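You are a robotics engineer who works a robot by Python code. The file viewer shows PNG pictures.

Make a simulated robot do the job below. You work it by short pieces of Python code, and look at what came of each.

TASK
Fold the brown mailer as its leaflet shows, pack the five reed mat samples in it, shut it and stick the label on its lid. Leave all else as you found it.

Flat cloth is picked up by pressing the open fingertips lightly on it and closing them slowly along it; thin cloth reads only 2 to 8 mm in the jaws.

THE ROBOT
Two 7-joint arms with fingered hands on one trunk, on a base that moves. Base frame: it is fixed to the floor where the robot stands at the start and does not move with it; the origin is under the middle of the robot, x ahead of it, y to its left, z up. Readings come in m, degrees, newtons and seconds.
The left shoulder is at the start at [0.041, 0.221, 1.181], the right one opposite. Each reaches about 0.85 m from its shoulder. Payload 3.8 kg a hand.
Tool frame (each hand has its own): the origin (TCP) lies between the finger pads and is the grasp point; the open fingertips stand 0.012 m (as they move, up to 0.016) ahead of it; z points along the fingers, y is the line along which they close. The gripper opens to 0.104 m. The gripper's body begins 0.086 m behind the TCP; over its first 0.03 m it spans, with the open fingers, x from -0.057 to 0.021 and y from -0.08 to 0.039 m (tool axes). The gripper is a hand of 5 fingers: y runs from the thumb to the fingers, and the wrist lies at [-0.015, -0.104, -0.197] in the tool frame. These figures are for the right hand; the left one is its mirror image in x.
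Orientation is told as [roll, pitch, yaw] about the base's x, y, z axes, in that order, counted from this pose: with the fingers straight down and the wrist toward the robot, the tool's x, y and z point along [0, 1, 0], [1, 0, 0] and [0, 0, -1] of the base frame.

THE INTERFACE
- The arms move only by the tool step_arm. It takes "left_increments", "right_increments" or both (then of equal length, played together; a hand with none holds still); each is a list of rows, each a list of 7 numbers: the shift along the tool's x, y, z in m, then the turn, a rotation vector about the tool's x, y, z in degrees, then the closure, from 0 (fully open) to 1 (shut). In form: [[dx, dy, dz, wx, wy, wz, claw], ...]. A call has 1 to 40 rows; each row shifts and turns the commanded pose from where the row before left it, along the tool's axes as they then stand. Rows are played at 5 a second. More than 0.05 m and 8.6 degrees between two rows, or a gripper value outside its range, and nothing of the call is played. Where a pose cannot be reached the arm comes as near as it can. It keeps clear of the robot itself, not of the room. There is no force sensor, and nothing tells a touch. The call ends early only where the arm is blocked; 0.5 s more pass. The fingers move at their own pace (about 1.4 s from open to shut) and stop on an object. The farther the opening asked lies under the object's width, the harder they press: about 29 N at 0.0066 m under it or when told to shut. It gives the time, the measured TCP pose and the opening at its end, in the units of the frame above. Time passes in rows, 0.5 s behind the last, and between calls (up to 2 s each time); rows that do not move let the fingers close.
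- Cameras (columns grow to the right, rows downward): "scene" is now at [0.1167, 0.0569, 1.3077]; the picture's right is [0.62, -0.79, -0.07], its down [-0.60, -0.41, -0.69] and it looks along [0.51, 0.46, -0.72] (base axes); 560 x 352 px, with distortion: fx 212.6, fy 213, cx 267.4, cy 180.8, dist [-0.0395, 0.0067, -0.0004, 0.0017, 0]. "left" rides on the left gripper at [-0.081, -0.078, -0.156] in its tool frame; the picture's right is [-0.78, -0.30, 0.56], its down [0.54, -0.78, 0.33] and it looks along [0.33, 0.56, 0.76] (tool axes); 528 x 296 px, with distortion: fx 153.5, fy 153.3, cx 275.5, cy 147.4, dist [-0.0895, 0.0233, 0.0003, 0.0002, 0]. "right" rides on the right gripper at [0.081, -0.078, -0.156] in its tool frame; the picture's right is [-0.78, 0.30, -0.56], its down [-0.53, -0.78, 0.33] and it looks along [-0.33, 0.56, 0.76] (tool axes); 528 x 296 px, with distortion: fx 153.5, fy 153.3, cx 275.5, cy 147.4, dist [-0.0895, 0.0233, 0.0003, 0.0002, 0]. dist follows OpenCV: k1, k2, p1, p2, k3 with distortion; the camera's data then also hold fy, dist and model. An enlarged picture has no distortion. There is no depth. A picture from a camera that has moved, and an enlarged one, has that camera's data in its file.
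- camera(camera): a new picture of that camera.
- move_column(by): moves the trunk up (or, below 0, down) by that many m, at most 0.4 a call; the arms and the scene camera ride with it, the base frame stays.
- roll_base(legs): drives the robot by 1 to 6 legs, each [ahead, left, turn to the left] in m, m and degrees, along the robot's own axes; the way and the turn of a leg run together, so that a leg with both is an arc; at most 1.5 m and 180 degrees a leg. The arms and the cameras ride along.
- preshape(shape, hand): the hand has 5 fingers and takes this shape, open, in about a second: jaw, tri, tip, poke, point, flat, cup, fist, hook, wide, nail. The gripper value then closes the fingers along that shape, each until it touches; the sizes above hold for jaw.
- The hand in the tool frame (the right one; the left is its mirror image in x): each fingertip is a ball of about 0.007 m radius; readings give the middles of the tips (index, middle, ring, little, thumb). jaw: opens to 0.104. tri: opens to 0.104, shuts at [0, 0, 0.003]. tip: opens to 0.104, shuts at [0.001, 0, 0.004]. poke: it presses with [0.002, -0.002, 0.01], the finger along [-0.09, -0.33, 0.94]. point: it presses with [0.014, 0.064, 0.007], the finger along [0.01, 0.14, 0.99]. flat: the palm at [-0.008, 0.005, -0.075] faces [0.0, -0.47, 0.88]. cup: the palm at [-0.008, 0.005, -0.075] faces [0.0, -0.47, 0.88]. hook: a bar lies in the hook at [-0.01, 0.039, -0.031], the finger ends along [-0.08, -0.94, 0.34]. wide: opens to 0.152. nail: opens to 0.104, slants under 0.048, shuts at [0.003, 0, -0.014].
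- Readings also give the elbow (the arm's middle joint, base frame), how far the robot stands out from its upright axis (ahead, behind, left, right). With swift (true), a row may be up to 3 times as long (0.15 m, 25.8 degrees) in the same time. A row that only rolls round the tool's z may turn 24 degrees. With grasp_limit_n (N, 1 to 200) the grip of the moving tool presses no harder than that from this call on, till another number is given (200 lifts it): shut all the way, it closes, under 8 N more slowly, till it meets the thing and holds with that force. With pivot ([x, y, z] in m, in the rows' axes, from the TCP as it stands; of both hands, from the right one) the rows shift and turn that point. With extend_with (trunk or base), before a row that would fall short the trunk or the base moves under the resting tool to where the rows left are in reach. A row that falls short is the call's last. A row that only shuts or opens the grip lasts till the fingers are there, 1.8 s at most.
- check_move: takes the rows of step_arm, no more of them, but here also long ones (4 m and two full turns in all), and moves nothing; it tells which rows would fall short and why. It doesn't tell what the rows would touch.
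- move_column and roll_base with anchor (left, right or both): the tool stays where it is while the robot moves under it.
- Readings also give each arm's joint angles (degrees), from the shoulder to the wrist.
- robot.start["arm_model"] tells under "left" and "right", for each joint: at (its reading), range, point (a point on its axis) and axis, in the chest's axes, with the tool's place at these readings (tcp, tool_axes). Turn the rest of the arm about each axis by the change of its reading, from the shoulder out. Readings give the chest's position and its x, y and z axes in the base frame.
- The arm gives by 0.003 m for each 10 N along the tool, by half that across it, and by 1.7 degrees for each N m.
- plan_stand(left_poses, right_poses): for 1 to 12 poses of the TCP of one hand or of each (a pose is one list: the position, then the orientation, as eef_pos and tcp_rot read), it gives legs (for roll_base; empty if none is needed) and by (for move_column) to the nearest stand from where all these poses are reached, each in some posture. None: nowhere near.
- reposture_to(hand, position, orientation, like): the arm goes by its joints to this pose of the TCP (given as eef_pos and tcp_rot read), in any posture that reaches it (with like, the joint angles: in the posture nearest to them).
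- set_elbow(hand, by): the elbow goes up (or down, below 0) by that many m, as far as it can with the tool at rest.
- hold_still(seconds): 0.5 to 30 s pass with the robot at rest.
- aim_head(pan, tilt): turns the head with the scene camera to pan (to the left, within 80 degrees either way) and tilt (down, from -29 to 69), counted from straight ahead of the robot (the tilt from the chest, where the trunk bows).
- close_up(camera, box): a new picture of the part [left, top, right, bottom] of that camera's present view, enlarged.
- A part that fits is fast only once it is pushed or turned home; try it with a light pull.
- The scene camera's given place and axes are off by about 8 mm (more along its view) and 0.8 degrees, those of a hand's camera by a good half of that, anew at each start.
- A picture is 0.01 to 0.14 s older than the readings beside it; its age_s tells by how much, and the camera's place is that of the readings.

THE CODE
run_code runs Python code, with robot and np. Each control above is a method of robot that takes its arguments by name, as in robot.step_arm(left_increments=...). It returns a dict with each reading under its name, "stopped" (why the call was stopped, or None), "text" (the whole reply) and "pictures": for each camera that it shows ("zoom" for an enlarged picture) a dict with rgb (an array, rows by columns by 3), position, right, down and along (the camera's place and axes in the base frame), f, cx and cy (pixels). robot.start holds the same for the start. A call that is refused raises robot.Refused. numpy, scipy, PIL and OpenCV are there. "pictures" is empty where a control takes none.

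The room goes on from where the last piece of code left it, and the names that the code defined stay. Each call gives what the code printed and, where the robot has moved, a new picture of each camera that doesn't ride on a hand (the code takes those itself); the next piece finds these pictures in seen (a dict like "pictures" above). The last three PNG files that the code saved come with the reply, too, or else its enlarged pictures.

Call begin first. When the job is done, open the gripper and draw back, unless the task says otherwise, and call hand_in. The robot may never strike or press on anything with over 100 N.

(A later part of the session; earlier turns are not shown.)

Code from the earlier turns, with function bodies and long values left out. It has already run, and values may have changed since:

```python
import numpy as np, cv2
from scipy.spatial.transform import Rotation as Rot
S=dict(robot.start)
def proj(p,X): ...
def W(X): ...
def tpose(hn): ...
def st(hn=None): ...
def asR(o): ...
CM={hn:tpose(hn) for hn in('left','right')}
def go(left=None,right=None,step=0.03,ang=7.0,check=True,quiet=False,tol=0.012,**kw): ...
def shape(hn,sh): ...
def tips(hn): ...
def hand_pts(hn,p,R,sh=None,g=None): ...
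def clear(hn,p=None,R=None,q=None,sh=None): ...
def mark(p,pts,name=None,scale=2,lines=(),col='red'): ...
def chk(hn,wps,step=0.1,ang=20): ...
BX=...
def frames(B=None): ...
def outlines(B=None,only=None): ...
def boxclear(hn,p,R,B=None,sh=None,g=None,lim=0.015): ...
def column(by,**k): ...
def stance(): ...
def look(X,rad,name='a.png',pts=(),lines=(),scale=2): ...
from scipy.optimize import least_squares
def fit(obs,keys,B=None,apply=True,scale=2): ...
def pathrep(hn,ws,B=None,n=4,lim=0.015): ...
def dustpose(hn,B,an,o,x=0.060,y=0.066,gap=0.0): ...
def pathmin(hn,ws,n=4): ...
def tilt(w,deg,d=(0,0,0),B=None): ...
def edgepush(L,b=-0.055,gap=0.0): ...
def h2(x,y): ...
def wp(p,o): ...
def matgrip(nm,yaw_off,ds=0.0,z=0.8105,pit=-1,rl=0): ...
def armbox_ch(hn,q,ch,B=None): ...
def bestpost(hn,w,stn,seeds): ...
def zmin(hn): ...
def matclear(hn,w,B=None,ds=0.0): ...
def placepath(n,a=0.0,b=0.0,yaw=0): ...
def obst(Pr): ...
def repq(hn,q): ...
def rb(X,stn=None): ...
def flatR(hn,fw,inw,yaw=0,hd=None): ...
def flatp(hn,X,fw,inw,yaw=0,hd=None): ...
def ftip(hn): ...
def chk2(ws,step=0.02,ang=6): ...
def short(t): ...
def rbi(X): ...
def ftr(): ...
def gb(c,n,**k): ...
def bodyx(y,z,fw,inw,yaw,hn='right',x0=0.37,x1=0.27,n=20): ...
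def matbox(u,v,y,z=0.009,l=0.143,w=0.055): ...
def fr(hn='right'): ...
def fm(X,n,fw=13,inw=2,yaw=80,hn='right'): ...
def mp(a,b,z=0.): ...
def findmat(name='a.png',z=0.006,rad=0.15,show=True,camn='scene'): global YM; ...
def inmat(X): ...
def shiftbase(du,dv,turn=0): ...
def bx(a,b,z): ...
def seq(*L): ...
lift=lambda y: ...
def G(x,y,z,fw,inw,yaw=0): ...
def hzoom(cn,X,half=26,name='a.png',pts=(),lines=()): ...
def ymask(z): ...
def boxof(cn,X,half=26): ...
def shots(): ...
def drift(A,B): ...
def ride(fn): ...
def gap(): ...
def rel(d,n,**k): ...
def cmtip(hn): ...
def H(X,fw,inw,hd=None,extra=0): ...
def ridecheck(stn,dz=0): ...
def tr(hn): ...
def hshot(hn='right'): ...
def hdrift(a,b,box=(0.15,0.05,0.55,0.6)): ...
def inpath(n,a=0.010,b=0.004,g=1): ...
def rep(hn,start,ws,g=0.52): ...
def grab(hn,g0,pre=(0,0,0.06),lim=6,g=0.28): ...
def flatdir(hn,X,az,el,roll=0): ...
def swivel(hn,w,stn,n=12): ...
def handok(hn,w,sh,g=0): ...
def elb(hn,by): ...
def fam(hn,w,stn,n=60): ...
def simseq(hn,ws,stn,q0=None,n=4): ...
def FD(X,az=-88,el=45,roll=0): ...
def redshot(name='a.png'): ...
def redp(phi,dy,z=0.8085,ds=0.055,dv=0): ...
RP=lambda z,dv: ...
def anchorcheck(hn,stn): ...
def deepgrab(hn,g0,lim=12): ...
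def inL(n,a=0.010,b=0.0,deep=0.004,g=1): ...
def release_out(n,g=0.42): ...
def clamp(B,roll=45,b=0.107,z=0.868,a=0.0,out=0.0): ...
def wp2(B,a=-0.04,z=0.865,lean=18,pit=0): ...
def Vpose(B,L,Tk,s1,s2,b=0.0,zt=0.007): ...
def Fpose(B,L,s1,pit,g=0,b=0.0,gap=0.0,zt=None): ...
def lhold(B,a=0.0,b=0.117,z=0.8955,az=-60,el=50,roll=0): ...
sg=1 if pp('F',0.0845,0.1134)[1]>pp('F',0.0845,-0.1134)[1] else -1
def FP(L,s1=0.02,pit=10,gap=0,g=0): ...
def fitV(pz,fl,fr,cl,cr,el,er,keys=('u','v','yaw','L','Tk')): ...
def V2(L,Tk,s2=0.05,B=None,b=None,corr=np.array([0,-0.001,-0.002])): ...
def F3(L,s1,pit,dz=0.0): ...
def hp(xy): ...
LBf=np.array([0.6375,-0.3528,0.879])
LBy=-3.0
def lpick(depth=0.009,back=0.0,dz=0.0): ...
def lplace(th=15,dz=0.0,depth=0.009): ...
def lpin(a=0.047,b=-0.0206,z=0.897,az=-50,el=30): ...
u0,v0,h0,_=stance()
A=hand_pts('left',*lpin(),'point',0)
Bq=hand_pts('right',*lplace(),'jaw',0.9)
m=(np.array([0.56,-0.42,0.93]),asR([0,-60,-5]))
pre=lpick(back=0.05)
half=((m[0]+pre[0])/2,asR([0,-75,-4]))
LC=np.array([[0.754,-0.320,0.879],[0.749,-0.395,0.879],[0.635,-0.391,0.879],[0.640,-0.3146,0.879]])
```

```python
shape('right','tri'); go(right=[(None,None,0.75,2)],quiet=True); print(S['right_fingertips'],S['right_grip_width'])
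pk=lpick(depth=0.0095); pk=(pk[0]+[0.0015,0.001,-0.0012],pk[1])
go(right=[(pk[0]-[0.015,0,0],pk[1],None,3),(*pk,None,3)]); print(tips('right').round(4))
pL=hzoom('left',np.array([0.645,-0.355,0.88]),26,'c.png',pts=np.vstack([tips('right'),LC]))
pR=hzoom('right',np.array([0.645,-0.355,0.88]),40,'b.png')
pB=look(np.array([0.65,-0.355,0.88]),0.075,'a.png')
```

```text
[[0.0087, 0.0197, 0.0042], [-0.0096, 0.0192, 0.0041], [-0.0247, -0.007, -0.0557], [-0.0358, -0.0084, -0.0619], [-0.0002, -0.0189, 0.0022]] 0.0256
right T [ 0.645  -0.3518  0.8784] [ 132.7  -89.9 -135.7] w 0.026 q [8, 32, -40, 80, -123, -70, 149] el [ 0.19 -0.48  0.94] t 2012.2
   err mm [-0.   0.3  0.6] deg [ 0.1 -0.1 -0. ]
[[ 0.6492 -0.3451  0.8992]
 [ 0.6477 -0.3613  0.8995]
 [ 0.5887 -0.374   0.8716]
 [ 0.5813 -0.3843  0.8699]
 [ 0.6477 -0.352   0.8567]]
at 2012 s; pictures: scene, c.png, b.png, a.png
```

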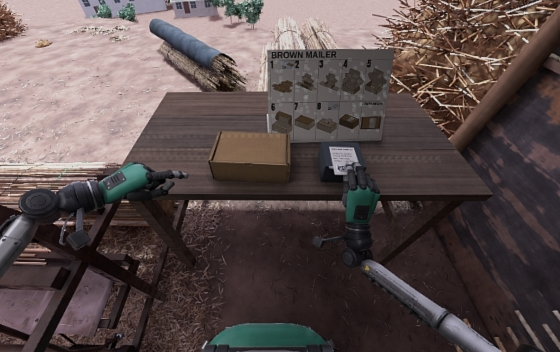

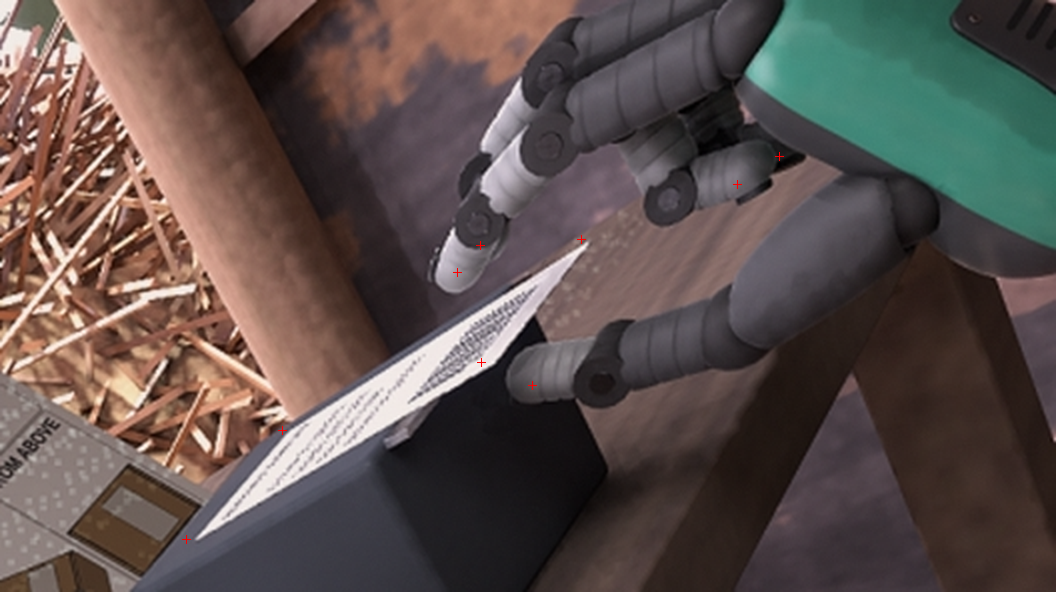

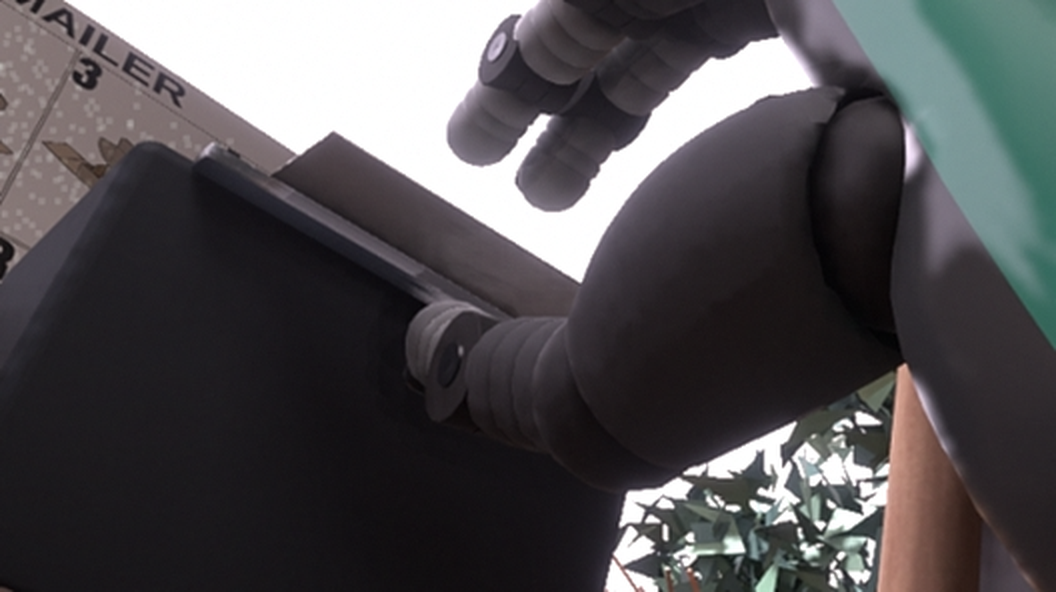

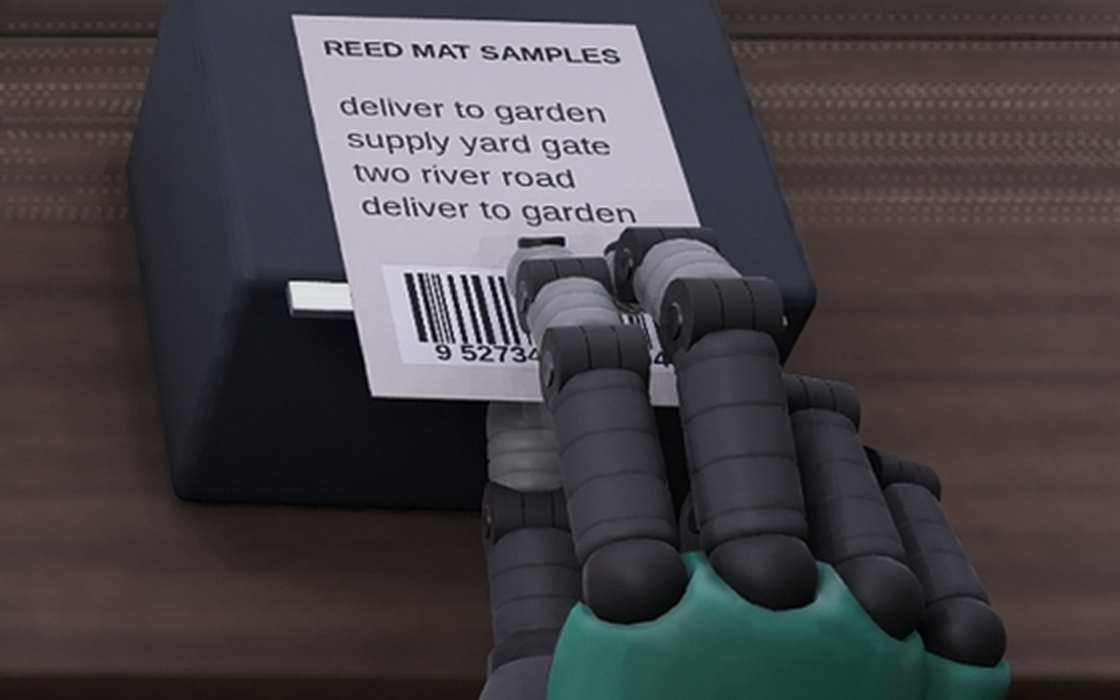

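```python
p,R=CM['right']
go(right=[(p+[-0.0015,0,0.0],R,None,1)],quiet=True)
go(right=[(None,None,0.9,1),(None,None,0.9,1)],quiet=True,grasp_limit_n=12)
go(right=[(None,None,1.0,1),(None,None,1.0,2)],quiet=True); tr('right'); print(S['right_fingertips'])
pL=hzoom('left',np.array([0.66,-0.355,0.88]),26,'c.png')
pR=hzoom('right',np.array([0.645,-0.355,0.88]),40,'b.png')
pB=look(np.array([0.68,-0.355,0.88]),0.09,'a.png')
```

```text
r tcp [ 641.4 -351.2  880.1] err [-2.1  1.   2.3] [ 0.1 -0.1 -0. ] w 0.0 tipz [884.8 885.4 872.7 872.2 875. ] tz [0.0039, 0.0034, -0.0609, -0.0662, 0.0026]
[[0.009, 0.0047, 0.0039], [-0.009, 0.0053, 0.0034], [-0.0251, -0.0073, -0.0609], [-0.0365, -0.0078, -0.0662], [0.0004, -0.0051, 0.0026]]
at 2015 s; pictures: scene, c.png, b.png, a.png
```

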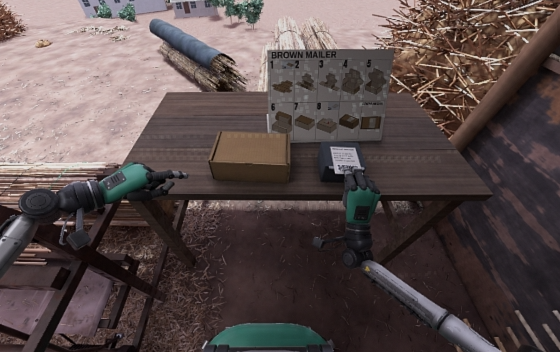

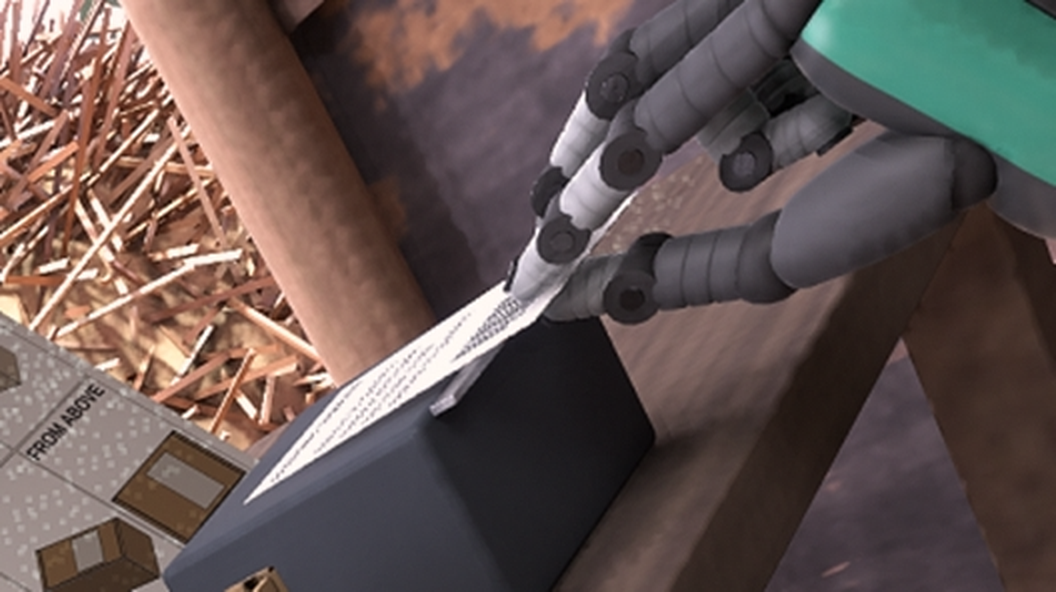

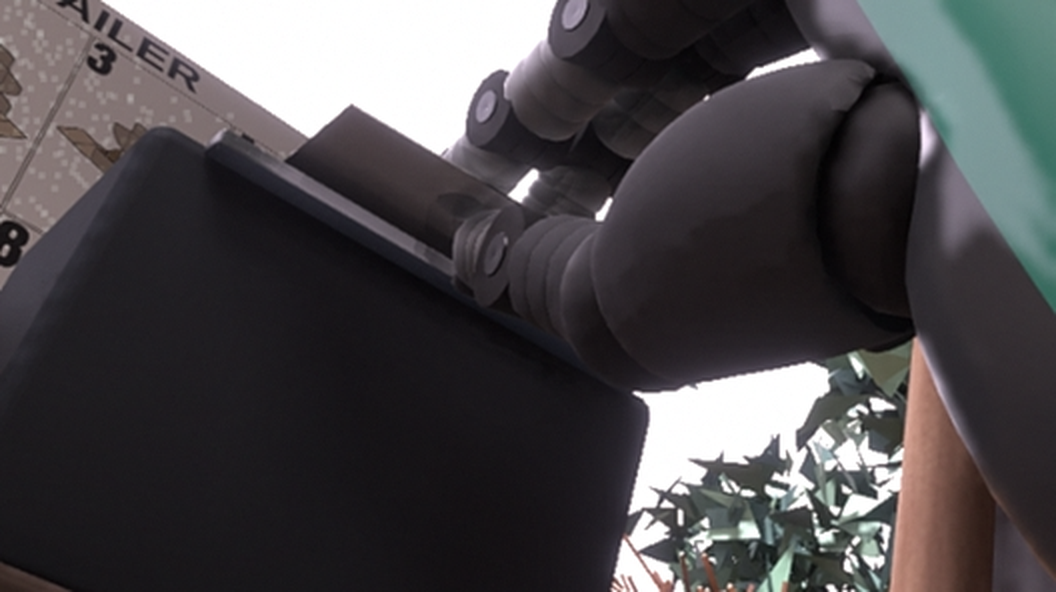

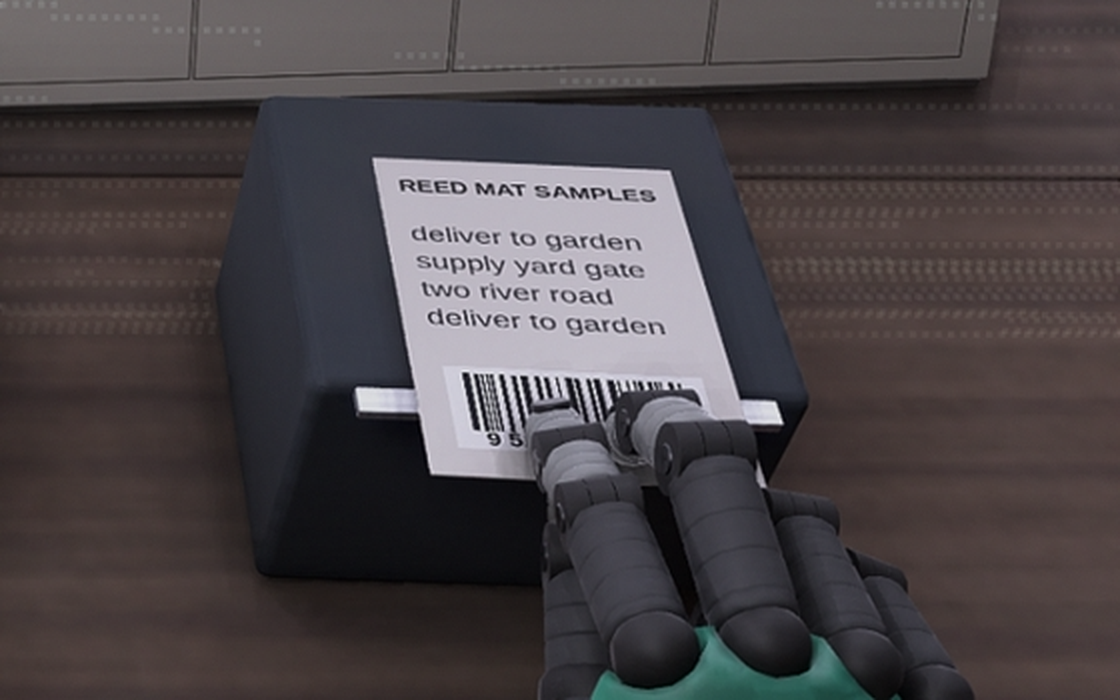

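```python
p,R=CM['right']
go(right=[(p+[-0.001,0,0.005],asR([0,-88,LBy]),None,3)],quiet=True); tr('right')
go(right=[(p+[-0.004,0,0.014],asR([0,-85,LBy]),None,4)],quiet=True); tr('right'); print(S['right_fingertips'])
pL=hzoom('left',np.array([0.68,-0.355,0.885]),26,'c.png')
pR=hzoom('right',np.array([0.66,-0.355,0.885]),40,'b.png')
pB=look(np.array([0.68,-0.355,0.88]),0.09,'a.png')
```

```text
r tcp [ 641.3 -350.3  885.1] err [-1.1  1.8  2.3] [-0.   0.1  0. ] w 0.0 tipz [889.7 890.3 883.5 882.5 879.9] tz [0.0039, 0.0034, -0.0657, -0.0694, 0.0026]
  r tcp [ 638.8 -350.7  892.5] err [-0.7  1.4  0.7] [-0.2  0.2 -0.2] w 0.0 tipz [896.8 897.5 894.6 893.7 887.2] tz [0.0039, 0.0034, -0.0657, -0.0694, 0.0026]
[[0.009, 0.0047, 0.0039], [-0.009, 0.0053, 0.0034], [-0.0248, -0.004, -0.0657], [-0.0371, -0.0052, -0.0694], [0.0004, -0.0051, 0.0026]]
at 2018 s; pictures: scene, c.png, b.png, a.png
```

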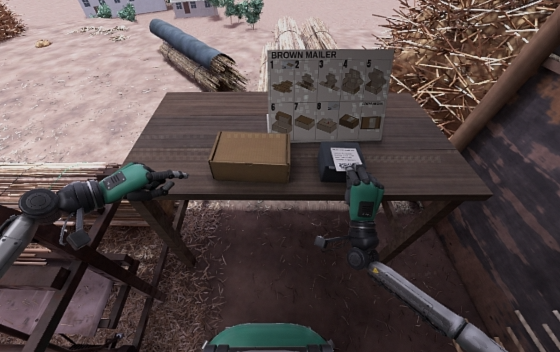

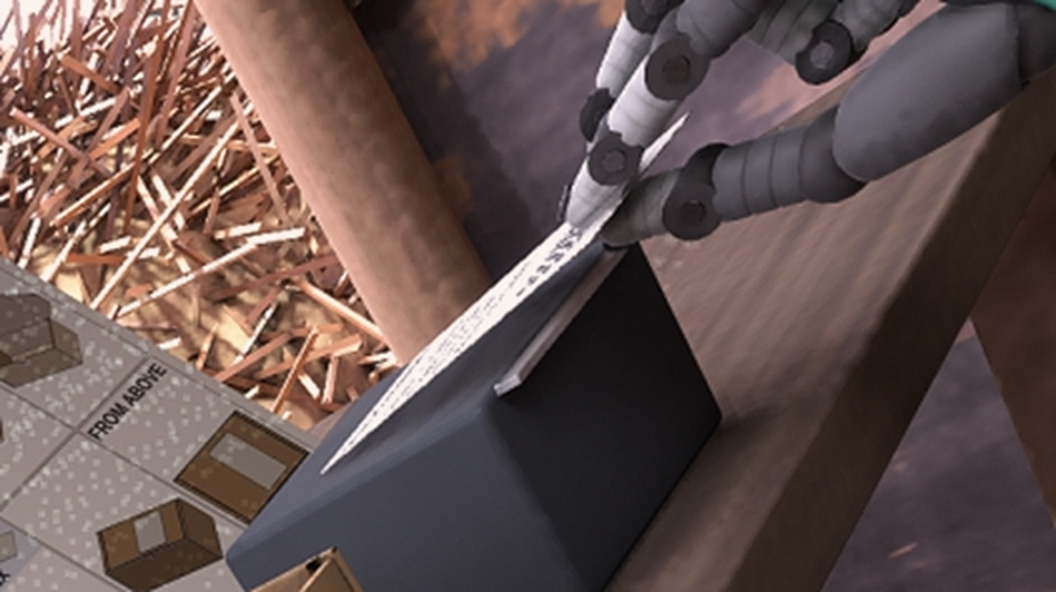

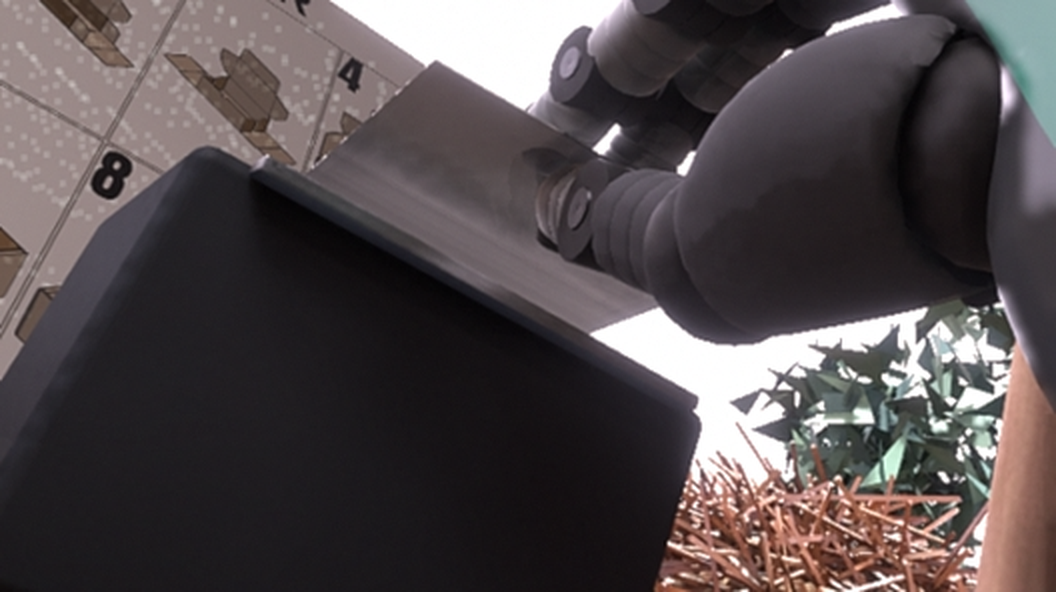

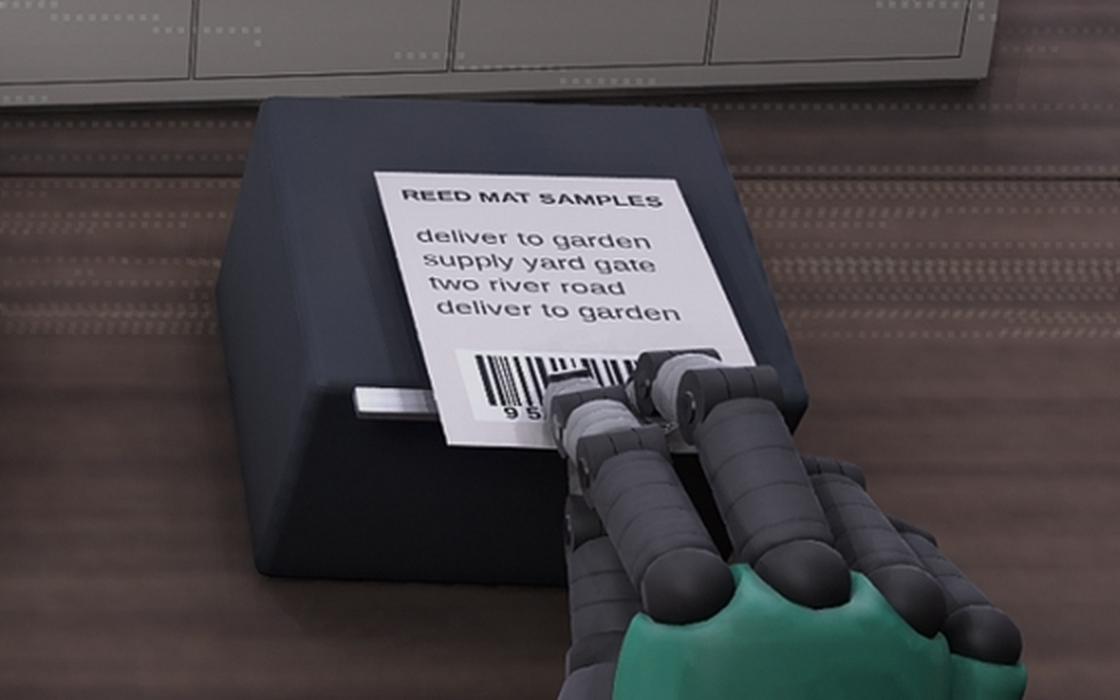

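```python
p,R=CM['right']
go(right=[(p+[0,0,0.02],asR([0,-88,LBy]),None,4),(p+[0.0,0.01,0.06],asR([0,-90,LBy]),None,5)],quiet=True); tr('right'); print(S['right_fingertips'])
c=tpose('right')[0]+[0.05,0,-0.005]
pL=hzoom('left',c,30,'c.png')
pR=hzoom('right',c,50,'b.png')
pB=look(c,0.10,'a.png')
```

```text
r tcp [ 637.8 -342.5  953.6] err [-1.7 -0.4  1.8] [0.  0.1 0. ] w 0.0 tipz [958.3 959.4 949.7 948.5 949. ] tz [0.0039, 0.0034, -0.0657, -0.0694, 0.0018]
[[0.009, 0.0047, 0.0039], [-0.0095, 0.0058, 0.0034], [-0.0248, -0.004, -0.0657], [-0.0371, -0.0052, -0.0694], [-0.0008, -0.0046, 0.0018]]
at 2020 s; pictures: scene, c.png, b.png, a.png
```

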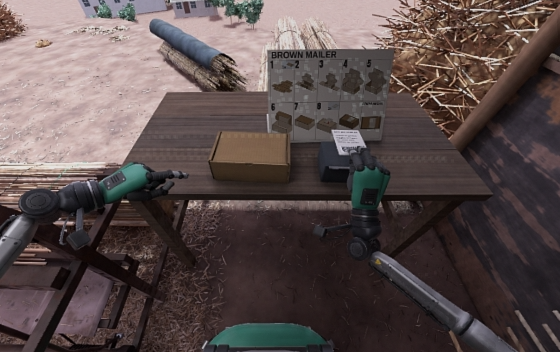

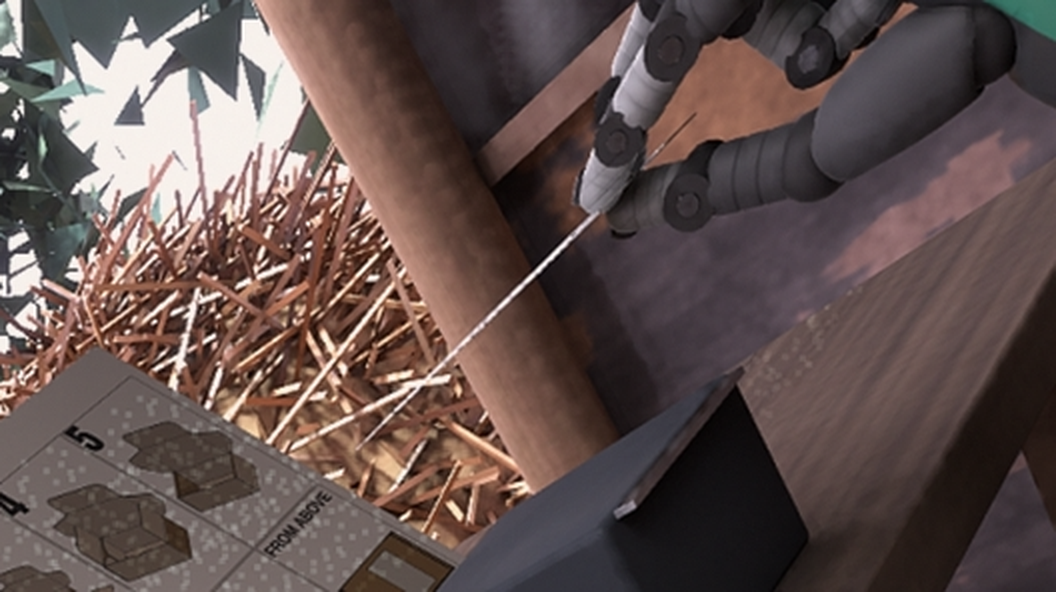

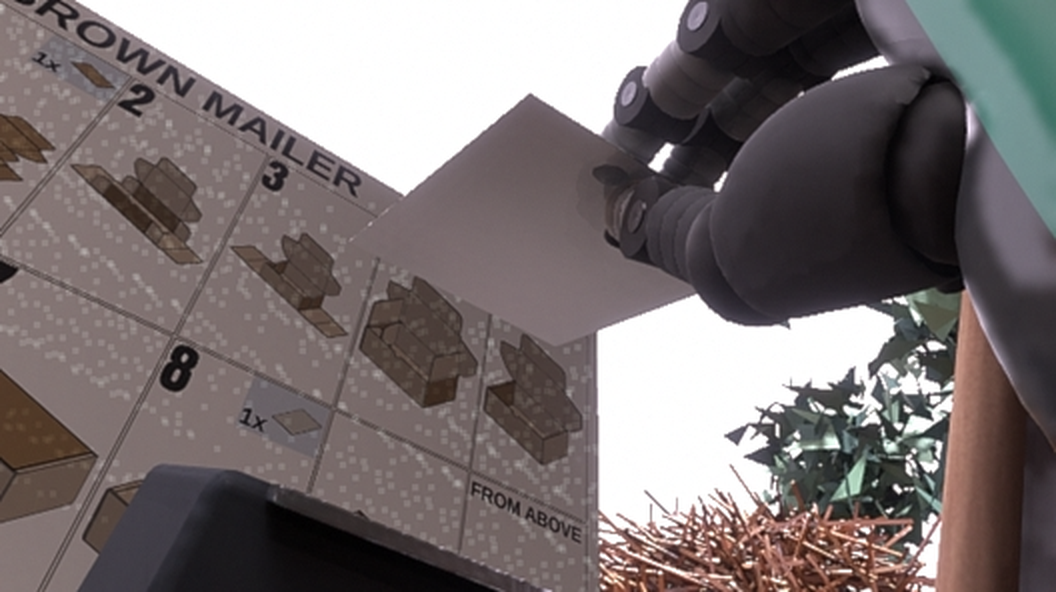

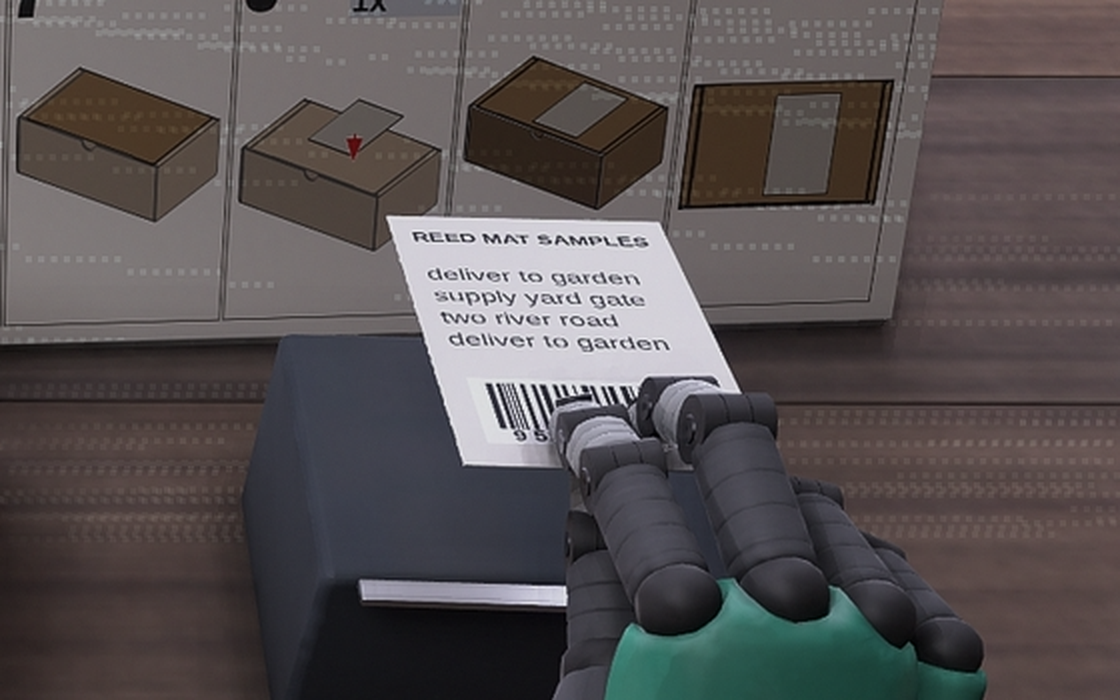

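```python
LL,LW=0.114,0.076
LCl=np.array([[LL/2,LW/2,0],[LL/2,-LW/2,0],[-LL/2,-LW/2,0],[-LL/2,LW/2,0]])  # BL,BR,FR,FL
def lcorn(x): return x[:3]+LCl@Rot.from_euler('xyz',x[3:],degrees=True).as_matrix().T
def lfit(obs,x0,pinch=None,wp=3000):
    def res(x):
        C=lcorn(x); r=[]
        for pic,i,px,py,w in obs: r+=list(w*((proj(pic,W(C[i]))[0]+0.5)*2-0.5-[px,py]))
        if pinch is not None:
            n=Rot.from_euler('xyz',x[3:],degrees=True).as_matrix()[:,2]; r.append(wp*n@(pinch-x[:3]))
        return np.array(r)
    o=least_squares(res,x0,x_scale=[.001]*3+[1]*3); print(o.x.round(4),'res',o.fun.round(1)); return o.x
tp=tips('right'); pin=(tp[0]+tp[1])/4+tp[4]/2
x=lfit([(pB,0,387,215,1),(pB,1,661,222,1),(pB,3,463,465,1),(pL,0,360,447,0.4),(pL,2,695,113,0.4)],np.r_[c,0,8,-3],pin)
p,R=tpose('right'); Ct=(lcorn(x)-p)@R; print(Ct.round(4))
mark(pR,np.vstack([lcorn(x),tp]),'b.png',2)
None
```

```text
[ 0.691  -0.3459  0.9522 -0.0938  4.0655 -3.0763] res [ 3.2  0.2 -0.8  1.5 -0.2  4.  -5.7  1.3 -4.2  5.2 -5.7]
[[ 0.0373 -0.0053  0.1102]
 [-0.0387 -0.0052  0.1101]
 [-0.0385  0.0027 -0.0036]
 [ 0.0375  0.0026 -0.0036]]
at 2020 s; pictures: b.png
```

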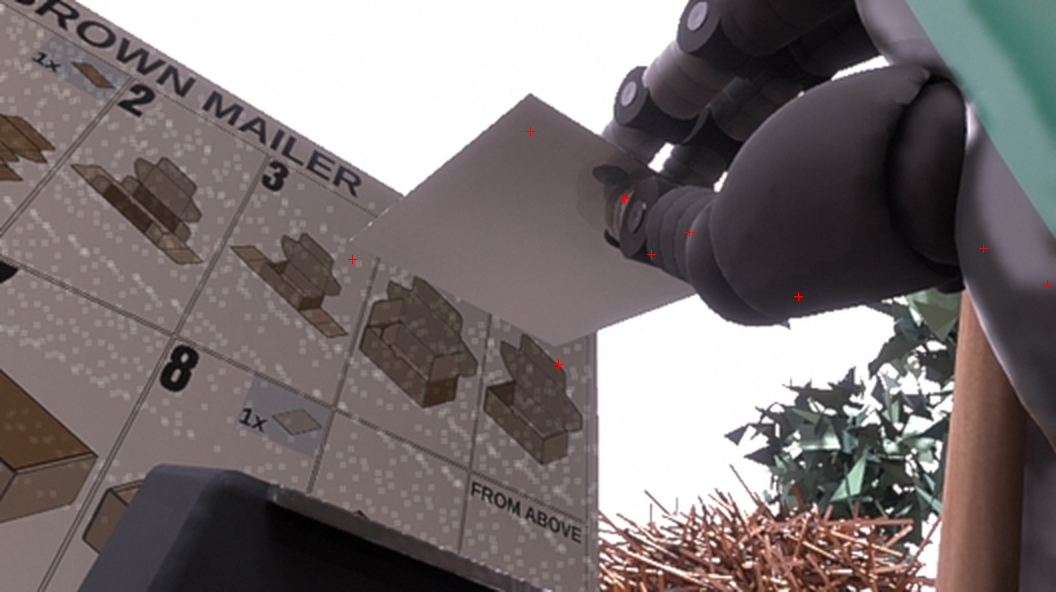

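```python
farT=np.array([-0.0006,-0.007,0.109])
def lplace(pit=-78,dz=0.0,a=0.057,b=-0.0206,yaw=0):
    R=asR([0,pit,BX['yaw']+yaw]); return (bx(a,b,0.8875+dz)-R@farT,R)
l1=(CM['left'][0]+[0.03,0.02,0.06],CM['left'][1]); l2=lpin(a=0.047,b=0.06,z=0.94)
r1=(np.array([0.66,-0.22,0.965]),asR([0,-84,-3.5])); r2=lplace(dz=0.025)
pathrep('left',[l1,l2]); pathrep('right',[r1,r2]); print(chk('left',[l1,l2]),chk('right',[r1,r2]))
A=hand_pts('left',*l2,'point',0);Bq=hand_pts('right',*r2,'jaw',1)
print(float((np.linalg.norm(A[:,None,:3]-Bq[None,:,:3],axis=2)-A[:,None,3]-Bq[None,:,3]).min()))
go(left=[l1,l2]); print({k:float(v) for k,v in clear('left')[2].items() if v<0.1})
go(right=[r1,r2],step=0.02); print({k:float(v) for k,v in clear('right')[2].items() if v<0.1})
TG=np.array([bx(a,b,0.887) for a,b in ((0.057,0.0174),(0.057,-0.0586),(-0.057,-0.0586),(-0.057,0.0174))])
p,R=tpose('right'); LCn=p+Ct@R.T
pL=hzoom('left',bx(0.01,-0.02,0.9),55,'c.png',pts=np.vstack([TG,LCn]),lines=outlines(only=['F','SL2','SR2','B']))
pR=hzoom('right',bx(0.01,-0.02,0.9),60,'b.png',pts=np.vstack([TG,LCn]))
pB=look(bx(0,-0.0,0.9),0.12,'a.png',pts=np.vstack([TG,LCn]),lines=outlines(only=['F','SL2','SR2','B']))
```

```text
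left {} q [45, 29, -26, 66, 93, -52, -62] emax 0.0003
right {'disp': (42, 0.25)} q [18, -1, -45, 79, -115, -53, 112] emax 0.0000
every row is in reach every row is in reach
0.10052187821412731
left T [0.7749 0.0275 0.9095] [  0.5 -29.9 -54. ] w 0.0 q [44, 27, -23, 67, 90, -54, -62] el [0.35 0.22 1.01] t 2022.7
   err mm [ 1.1 -2.3  0.1] deg [ 0.3 -0.3  0.1]
{}
right T [ 0.694  -0.0956  0.9437] [ -1.1 -78.2  -2.8] w 0.0 q [19, 0, -47, 80, -112, -55, 111] el [ 0.25 -0.33  0.92] t 2026.2
   err mm [-1.1  0.4  1.7] deg [-0.2 -0.2 -0.1]
{'table': 0.099}
at 2026 s; pictures: scene, c.png, b.png, a.png
```

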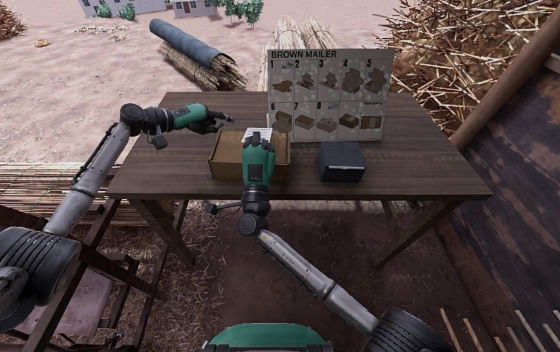

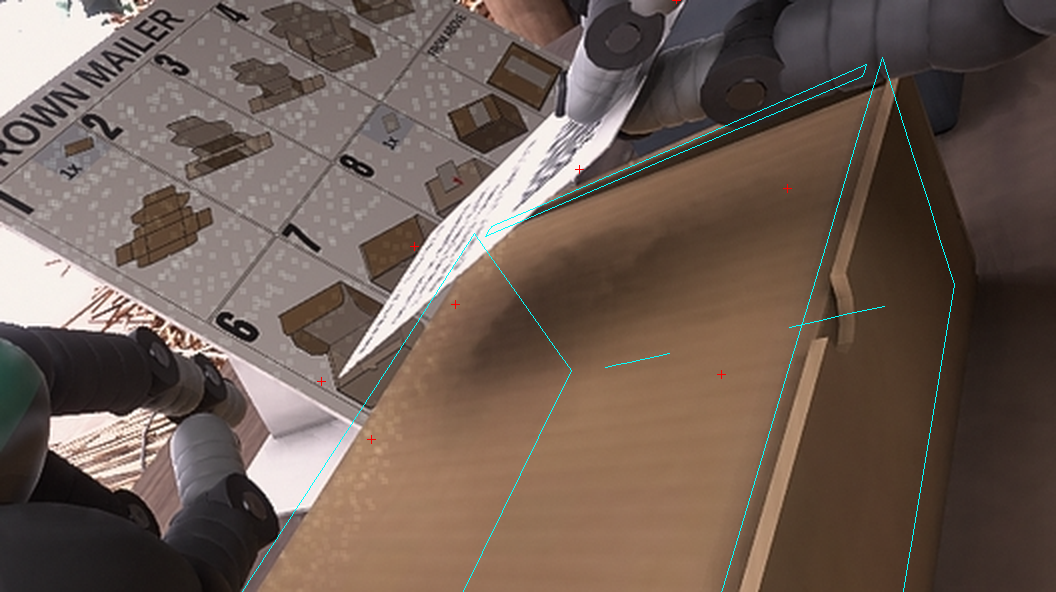

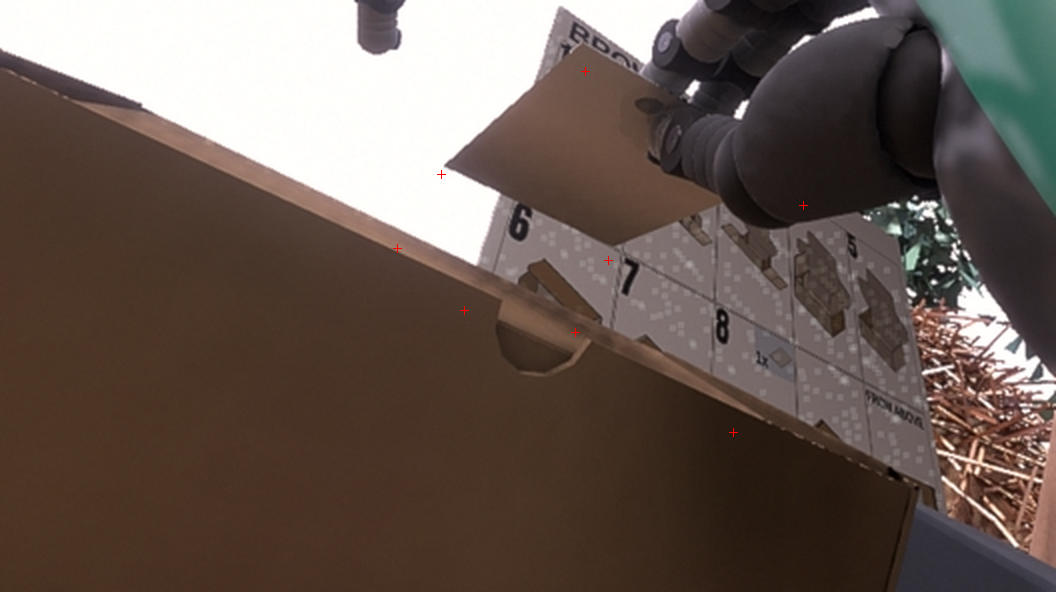

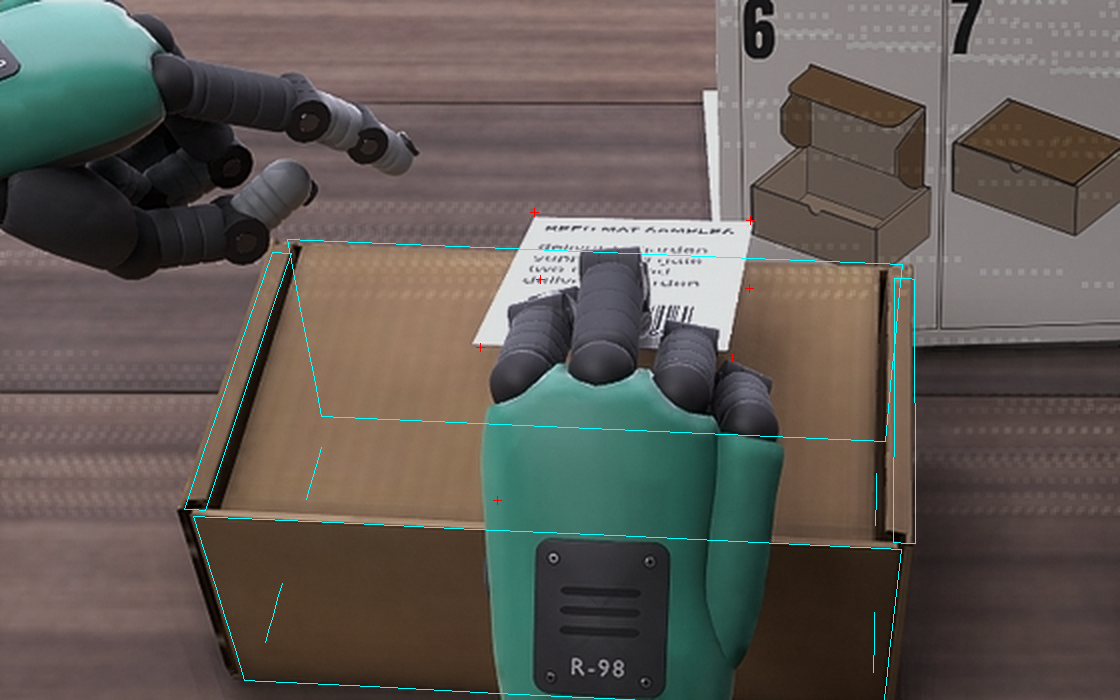

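```python
r3=lplace(pit=-79,dz=0.003,a=0.0575,b=-0.0188,yaw=1.0); r3=(r3[0]+[0.001,0,-0.0015],r3[1])
print(boxclear('right',*r3,BX,'jaw',1.0))
l3=lpin(a=0.048,b=-0.005,z=0.925)
go(right=[(*r3,None,5)],left=[(*l3,None,5)],quiet=True); tr('right'); tr('left')
p,R=tpose('right'); LCn=p+Ct@R.T; print(LCn.round(4))
pL=hzoom('left',bx(0.01,-0.02,0.895),50,'c.png')
pR=hzoom('right',bx(0.03,-0.02,0.89),34,'b.png')
pB=look(bx(0.01,-0.0,0.89),0.12,'a.png',pts=np.vstack([TG]))
```

```text
{'F': (7, (0, -18, -29)), 'L': (9, (0, -11, -8)), 'Tk': (10, (0, -14, -20))}
  r tcp [695.2 -94.4 918.2] err [-1.   1.6  1.5] [ 0.1 -0.2  0.2] w 0.0 tipz [922.9 923.2 926.5 926.  913.9] tz [0.0041, 0.0034, -0.0657, -0.0694, 0.0021]
  l tcp [771.4 -34.4 894.5] err [0.9 0.7 0.1] [ 0.3 -0.3  0.2] w 0.0 tipz [926.  940.9 944.3 948.8 933.4] tz [-0.0008, -0.0577, -0.063, -0.0678, -0.027]
[[ 0.804  -0.062   0.8924]
 [ 0.8005 -0.1379  0.8924]
 [ 0.6904 -0.1328  0.9215]
 [ 0.6939 -0.0569  0.9215]]
at 2028 s; pictures: scene, c.png, b.png, a.png
```

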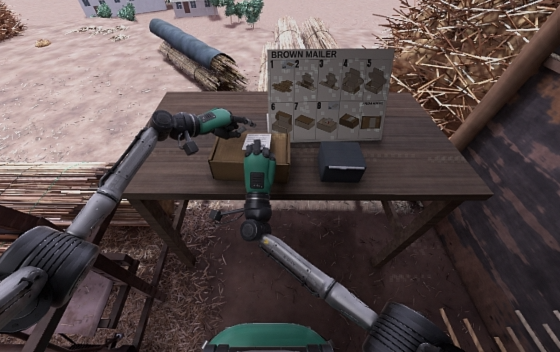

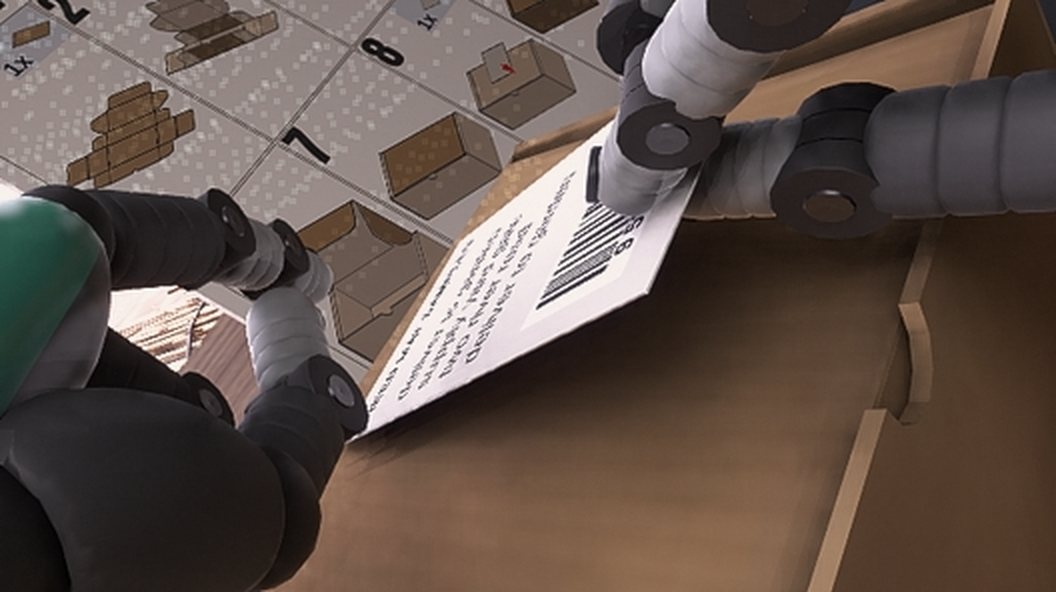

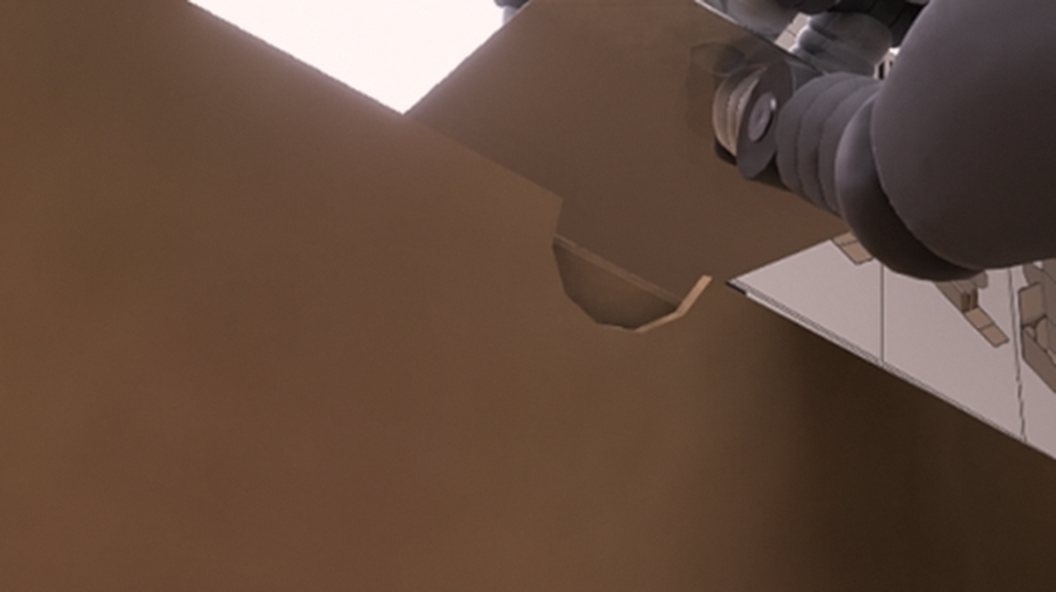

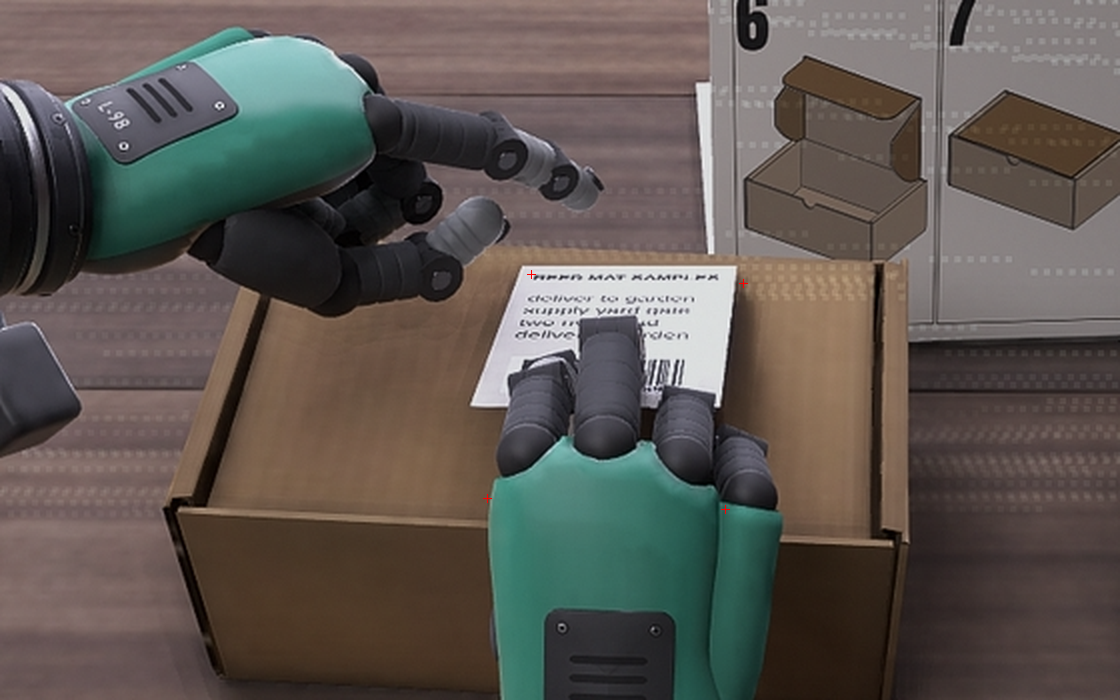

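```python
Bs=fit([(pB,'F',0.0845,sg*0.1134,178,510),(pB,'F',0.0845,-sg*0.1134,895,543)],['u','v','yaw'],apply=False)
tp=tips('right'); pin=(tp[0]+tp[1])/4+tp[4]/2
x=lfit([(pB,0,522,265,1),(pB,1,737,266,1),(pB,2,722,409,1),(pB,3,470,406,1),(pL,0,352-18,441-8,0.3),(pL,3,649-18,293-8,0.3)],np.r_[LCn.mean(0),0,15,-3],pin)
Fi=np.linalg.inv(frames(Bs)['base']); print([(Fi@np.r_[c_,1])[:3].round(4).tolist() for c_ in lcorn(x)])
mark(pL,np.vstack([lcorn(x),tp[[0,4]]]),'c.png',2,outlines(Bs,only=['F','SR2','B']))
look(bx(0.055,-0.02,0.89),0.055,'a.png')
None
```

```text
{'u': 0.7465, 'v': -0.0783, 'yaw': -3.715} rms px 0.1
[ 0.7451 -0.0977  0.908  -1.8188 15.4173 -3.3076] res [ 0.8  0.3 -0.7  0.6 -0.7  3.   3.9  3.6 -2.9  2.5 -3.4  3.1 -7.1]
[[0.0542, 0.0189, 0.0877], [0.0554, -0.057, 0.09], [-0.0545, -0.0578, 0.1203], [-0.0557, 0.0181, 0.118]]
at 2028 s; pictures: c.png, a.png
```

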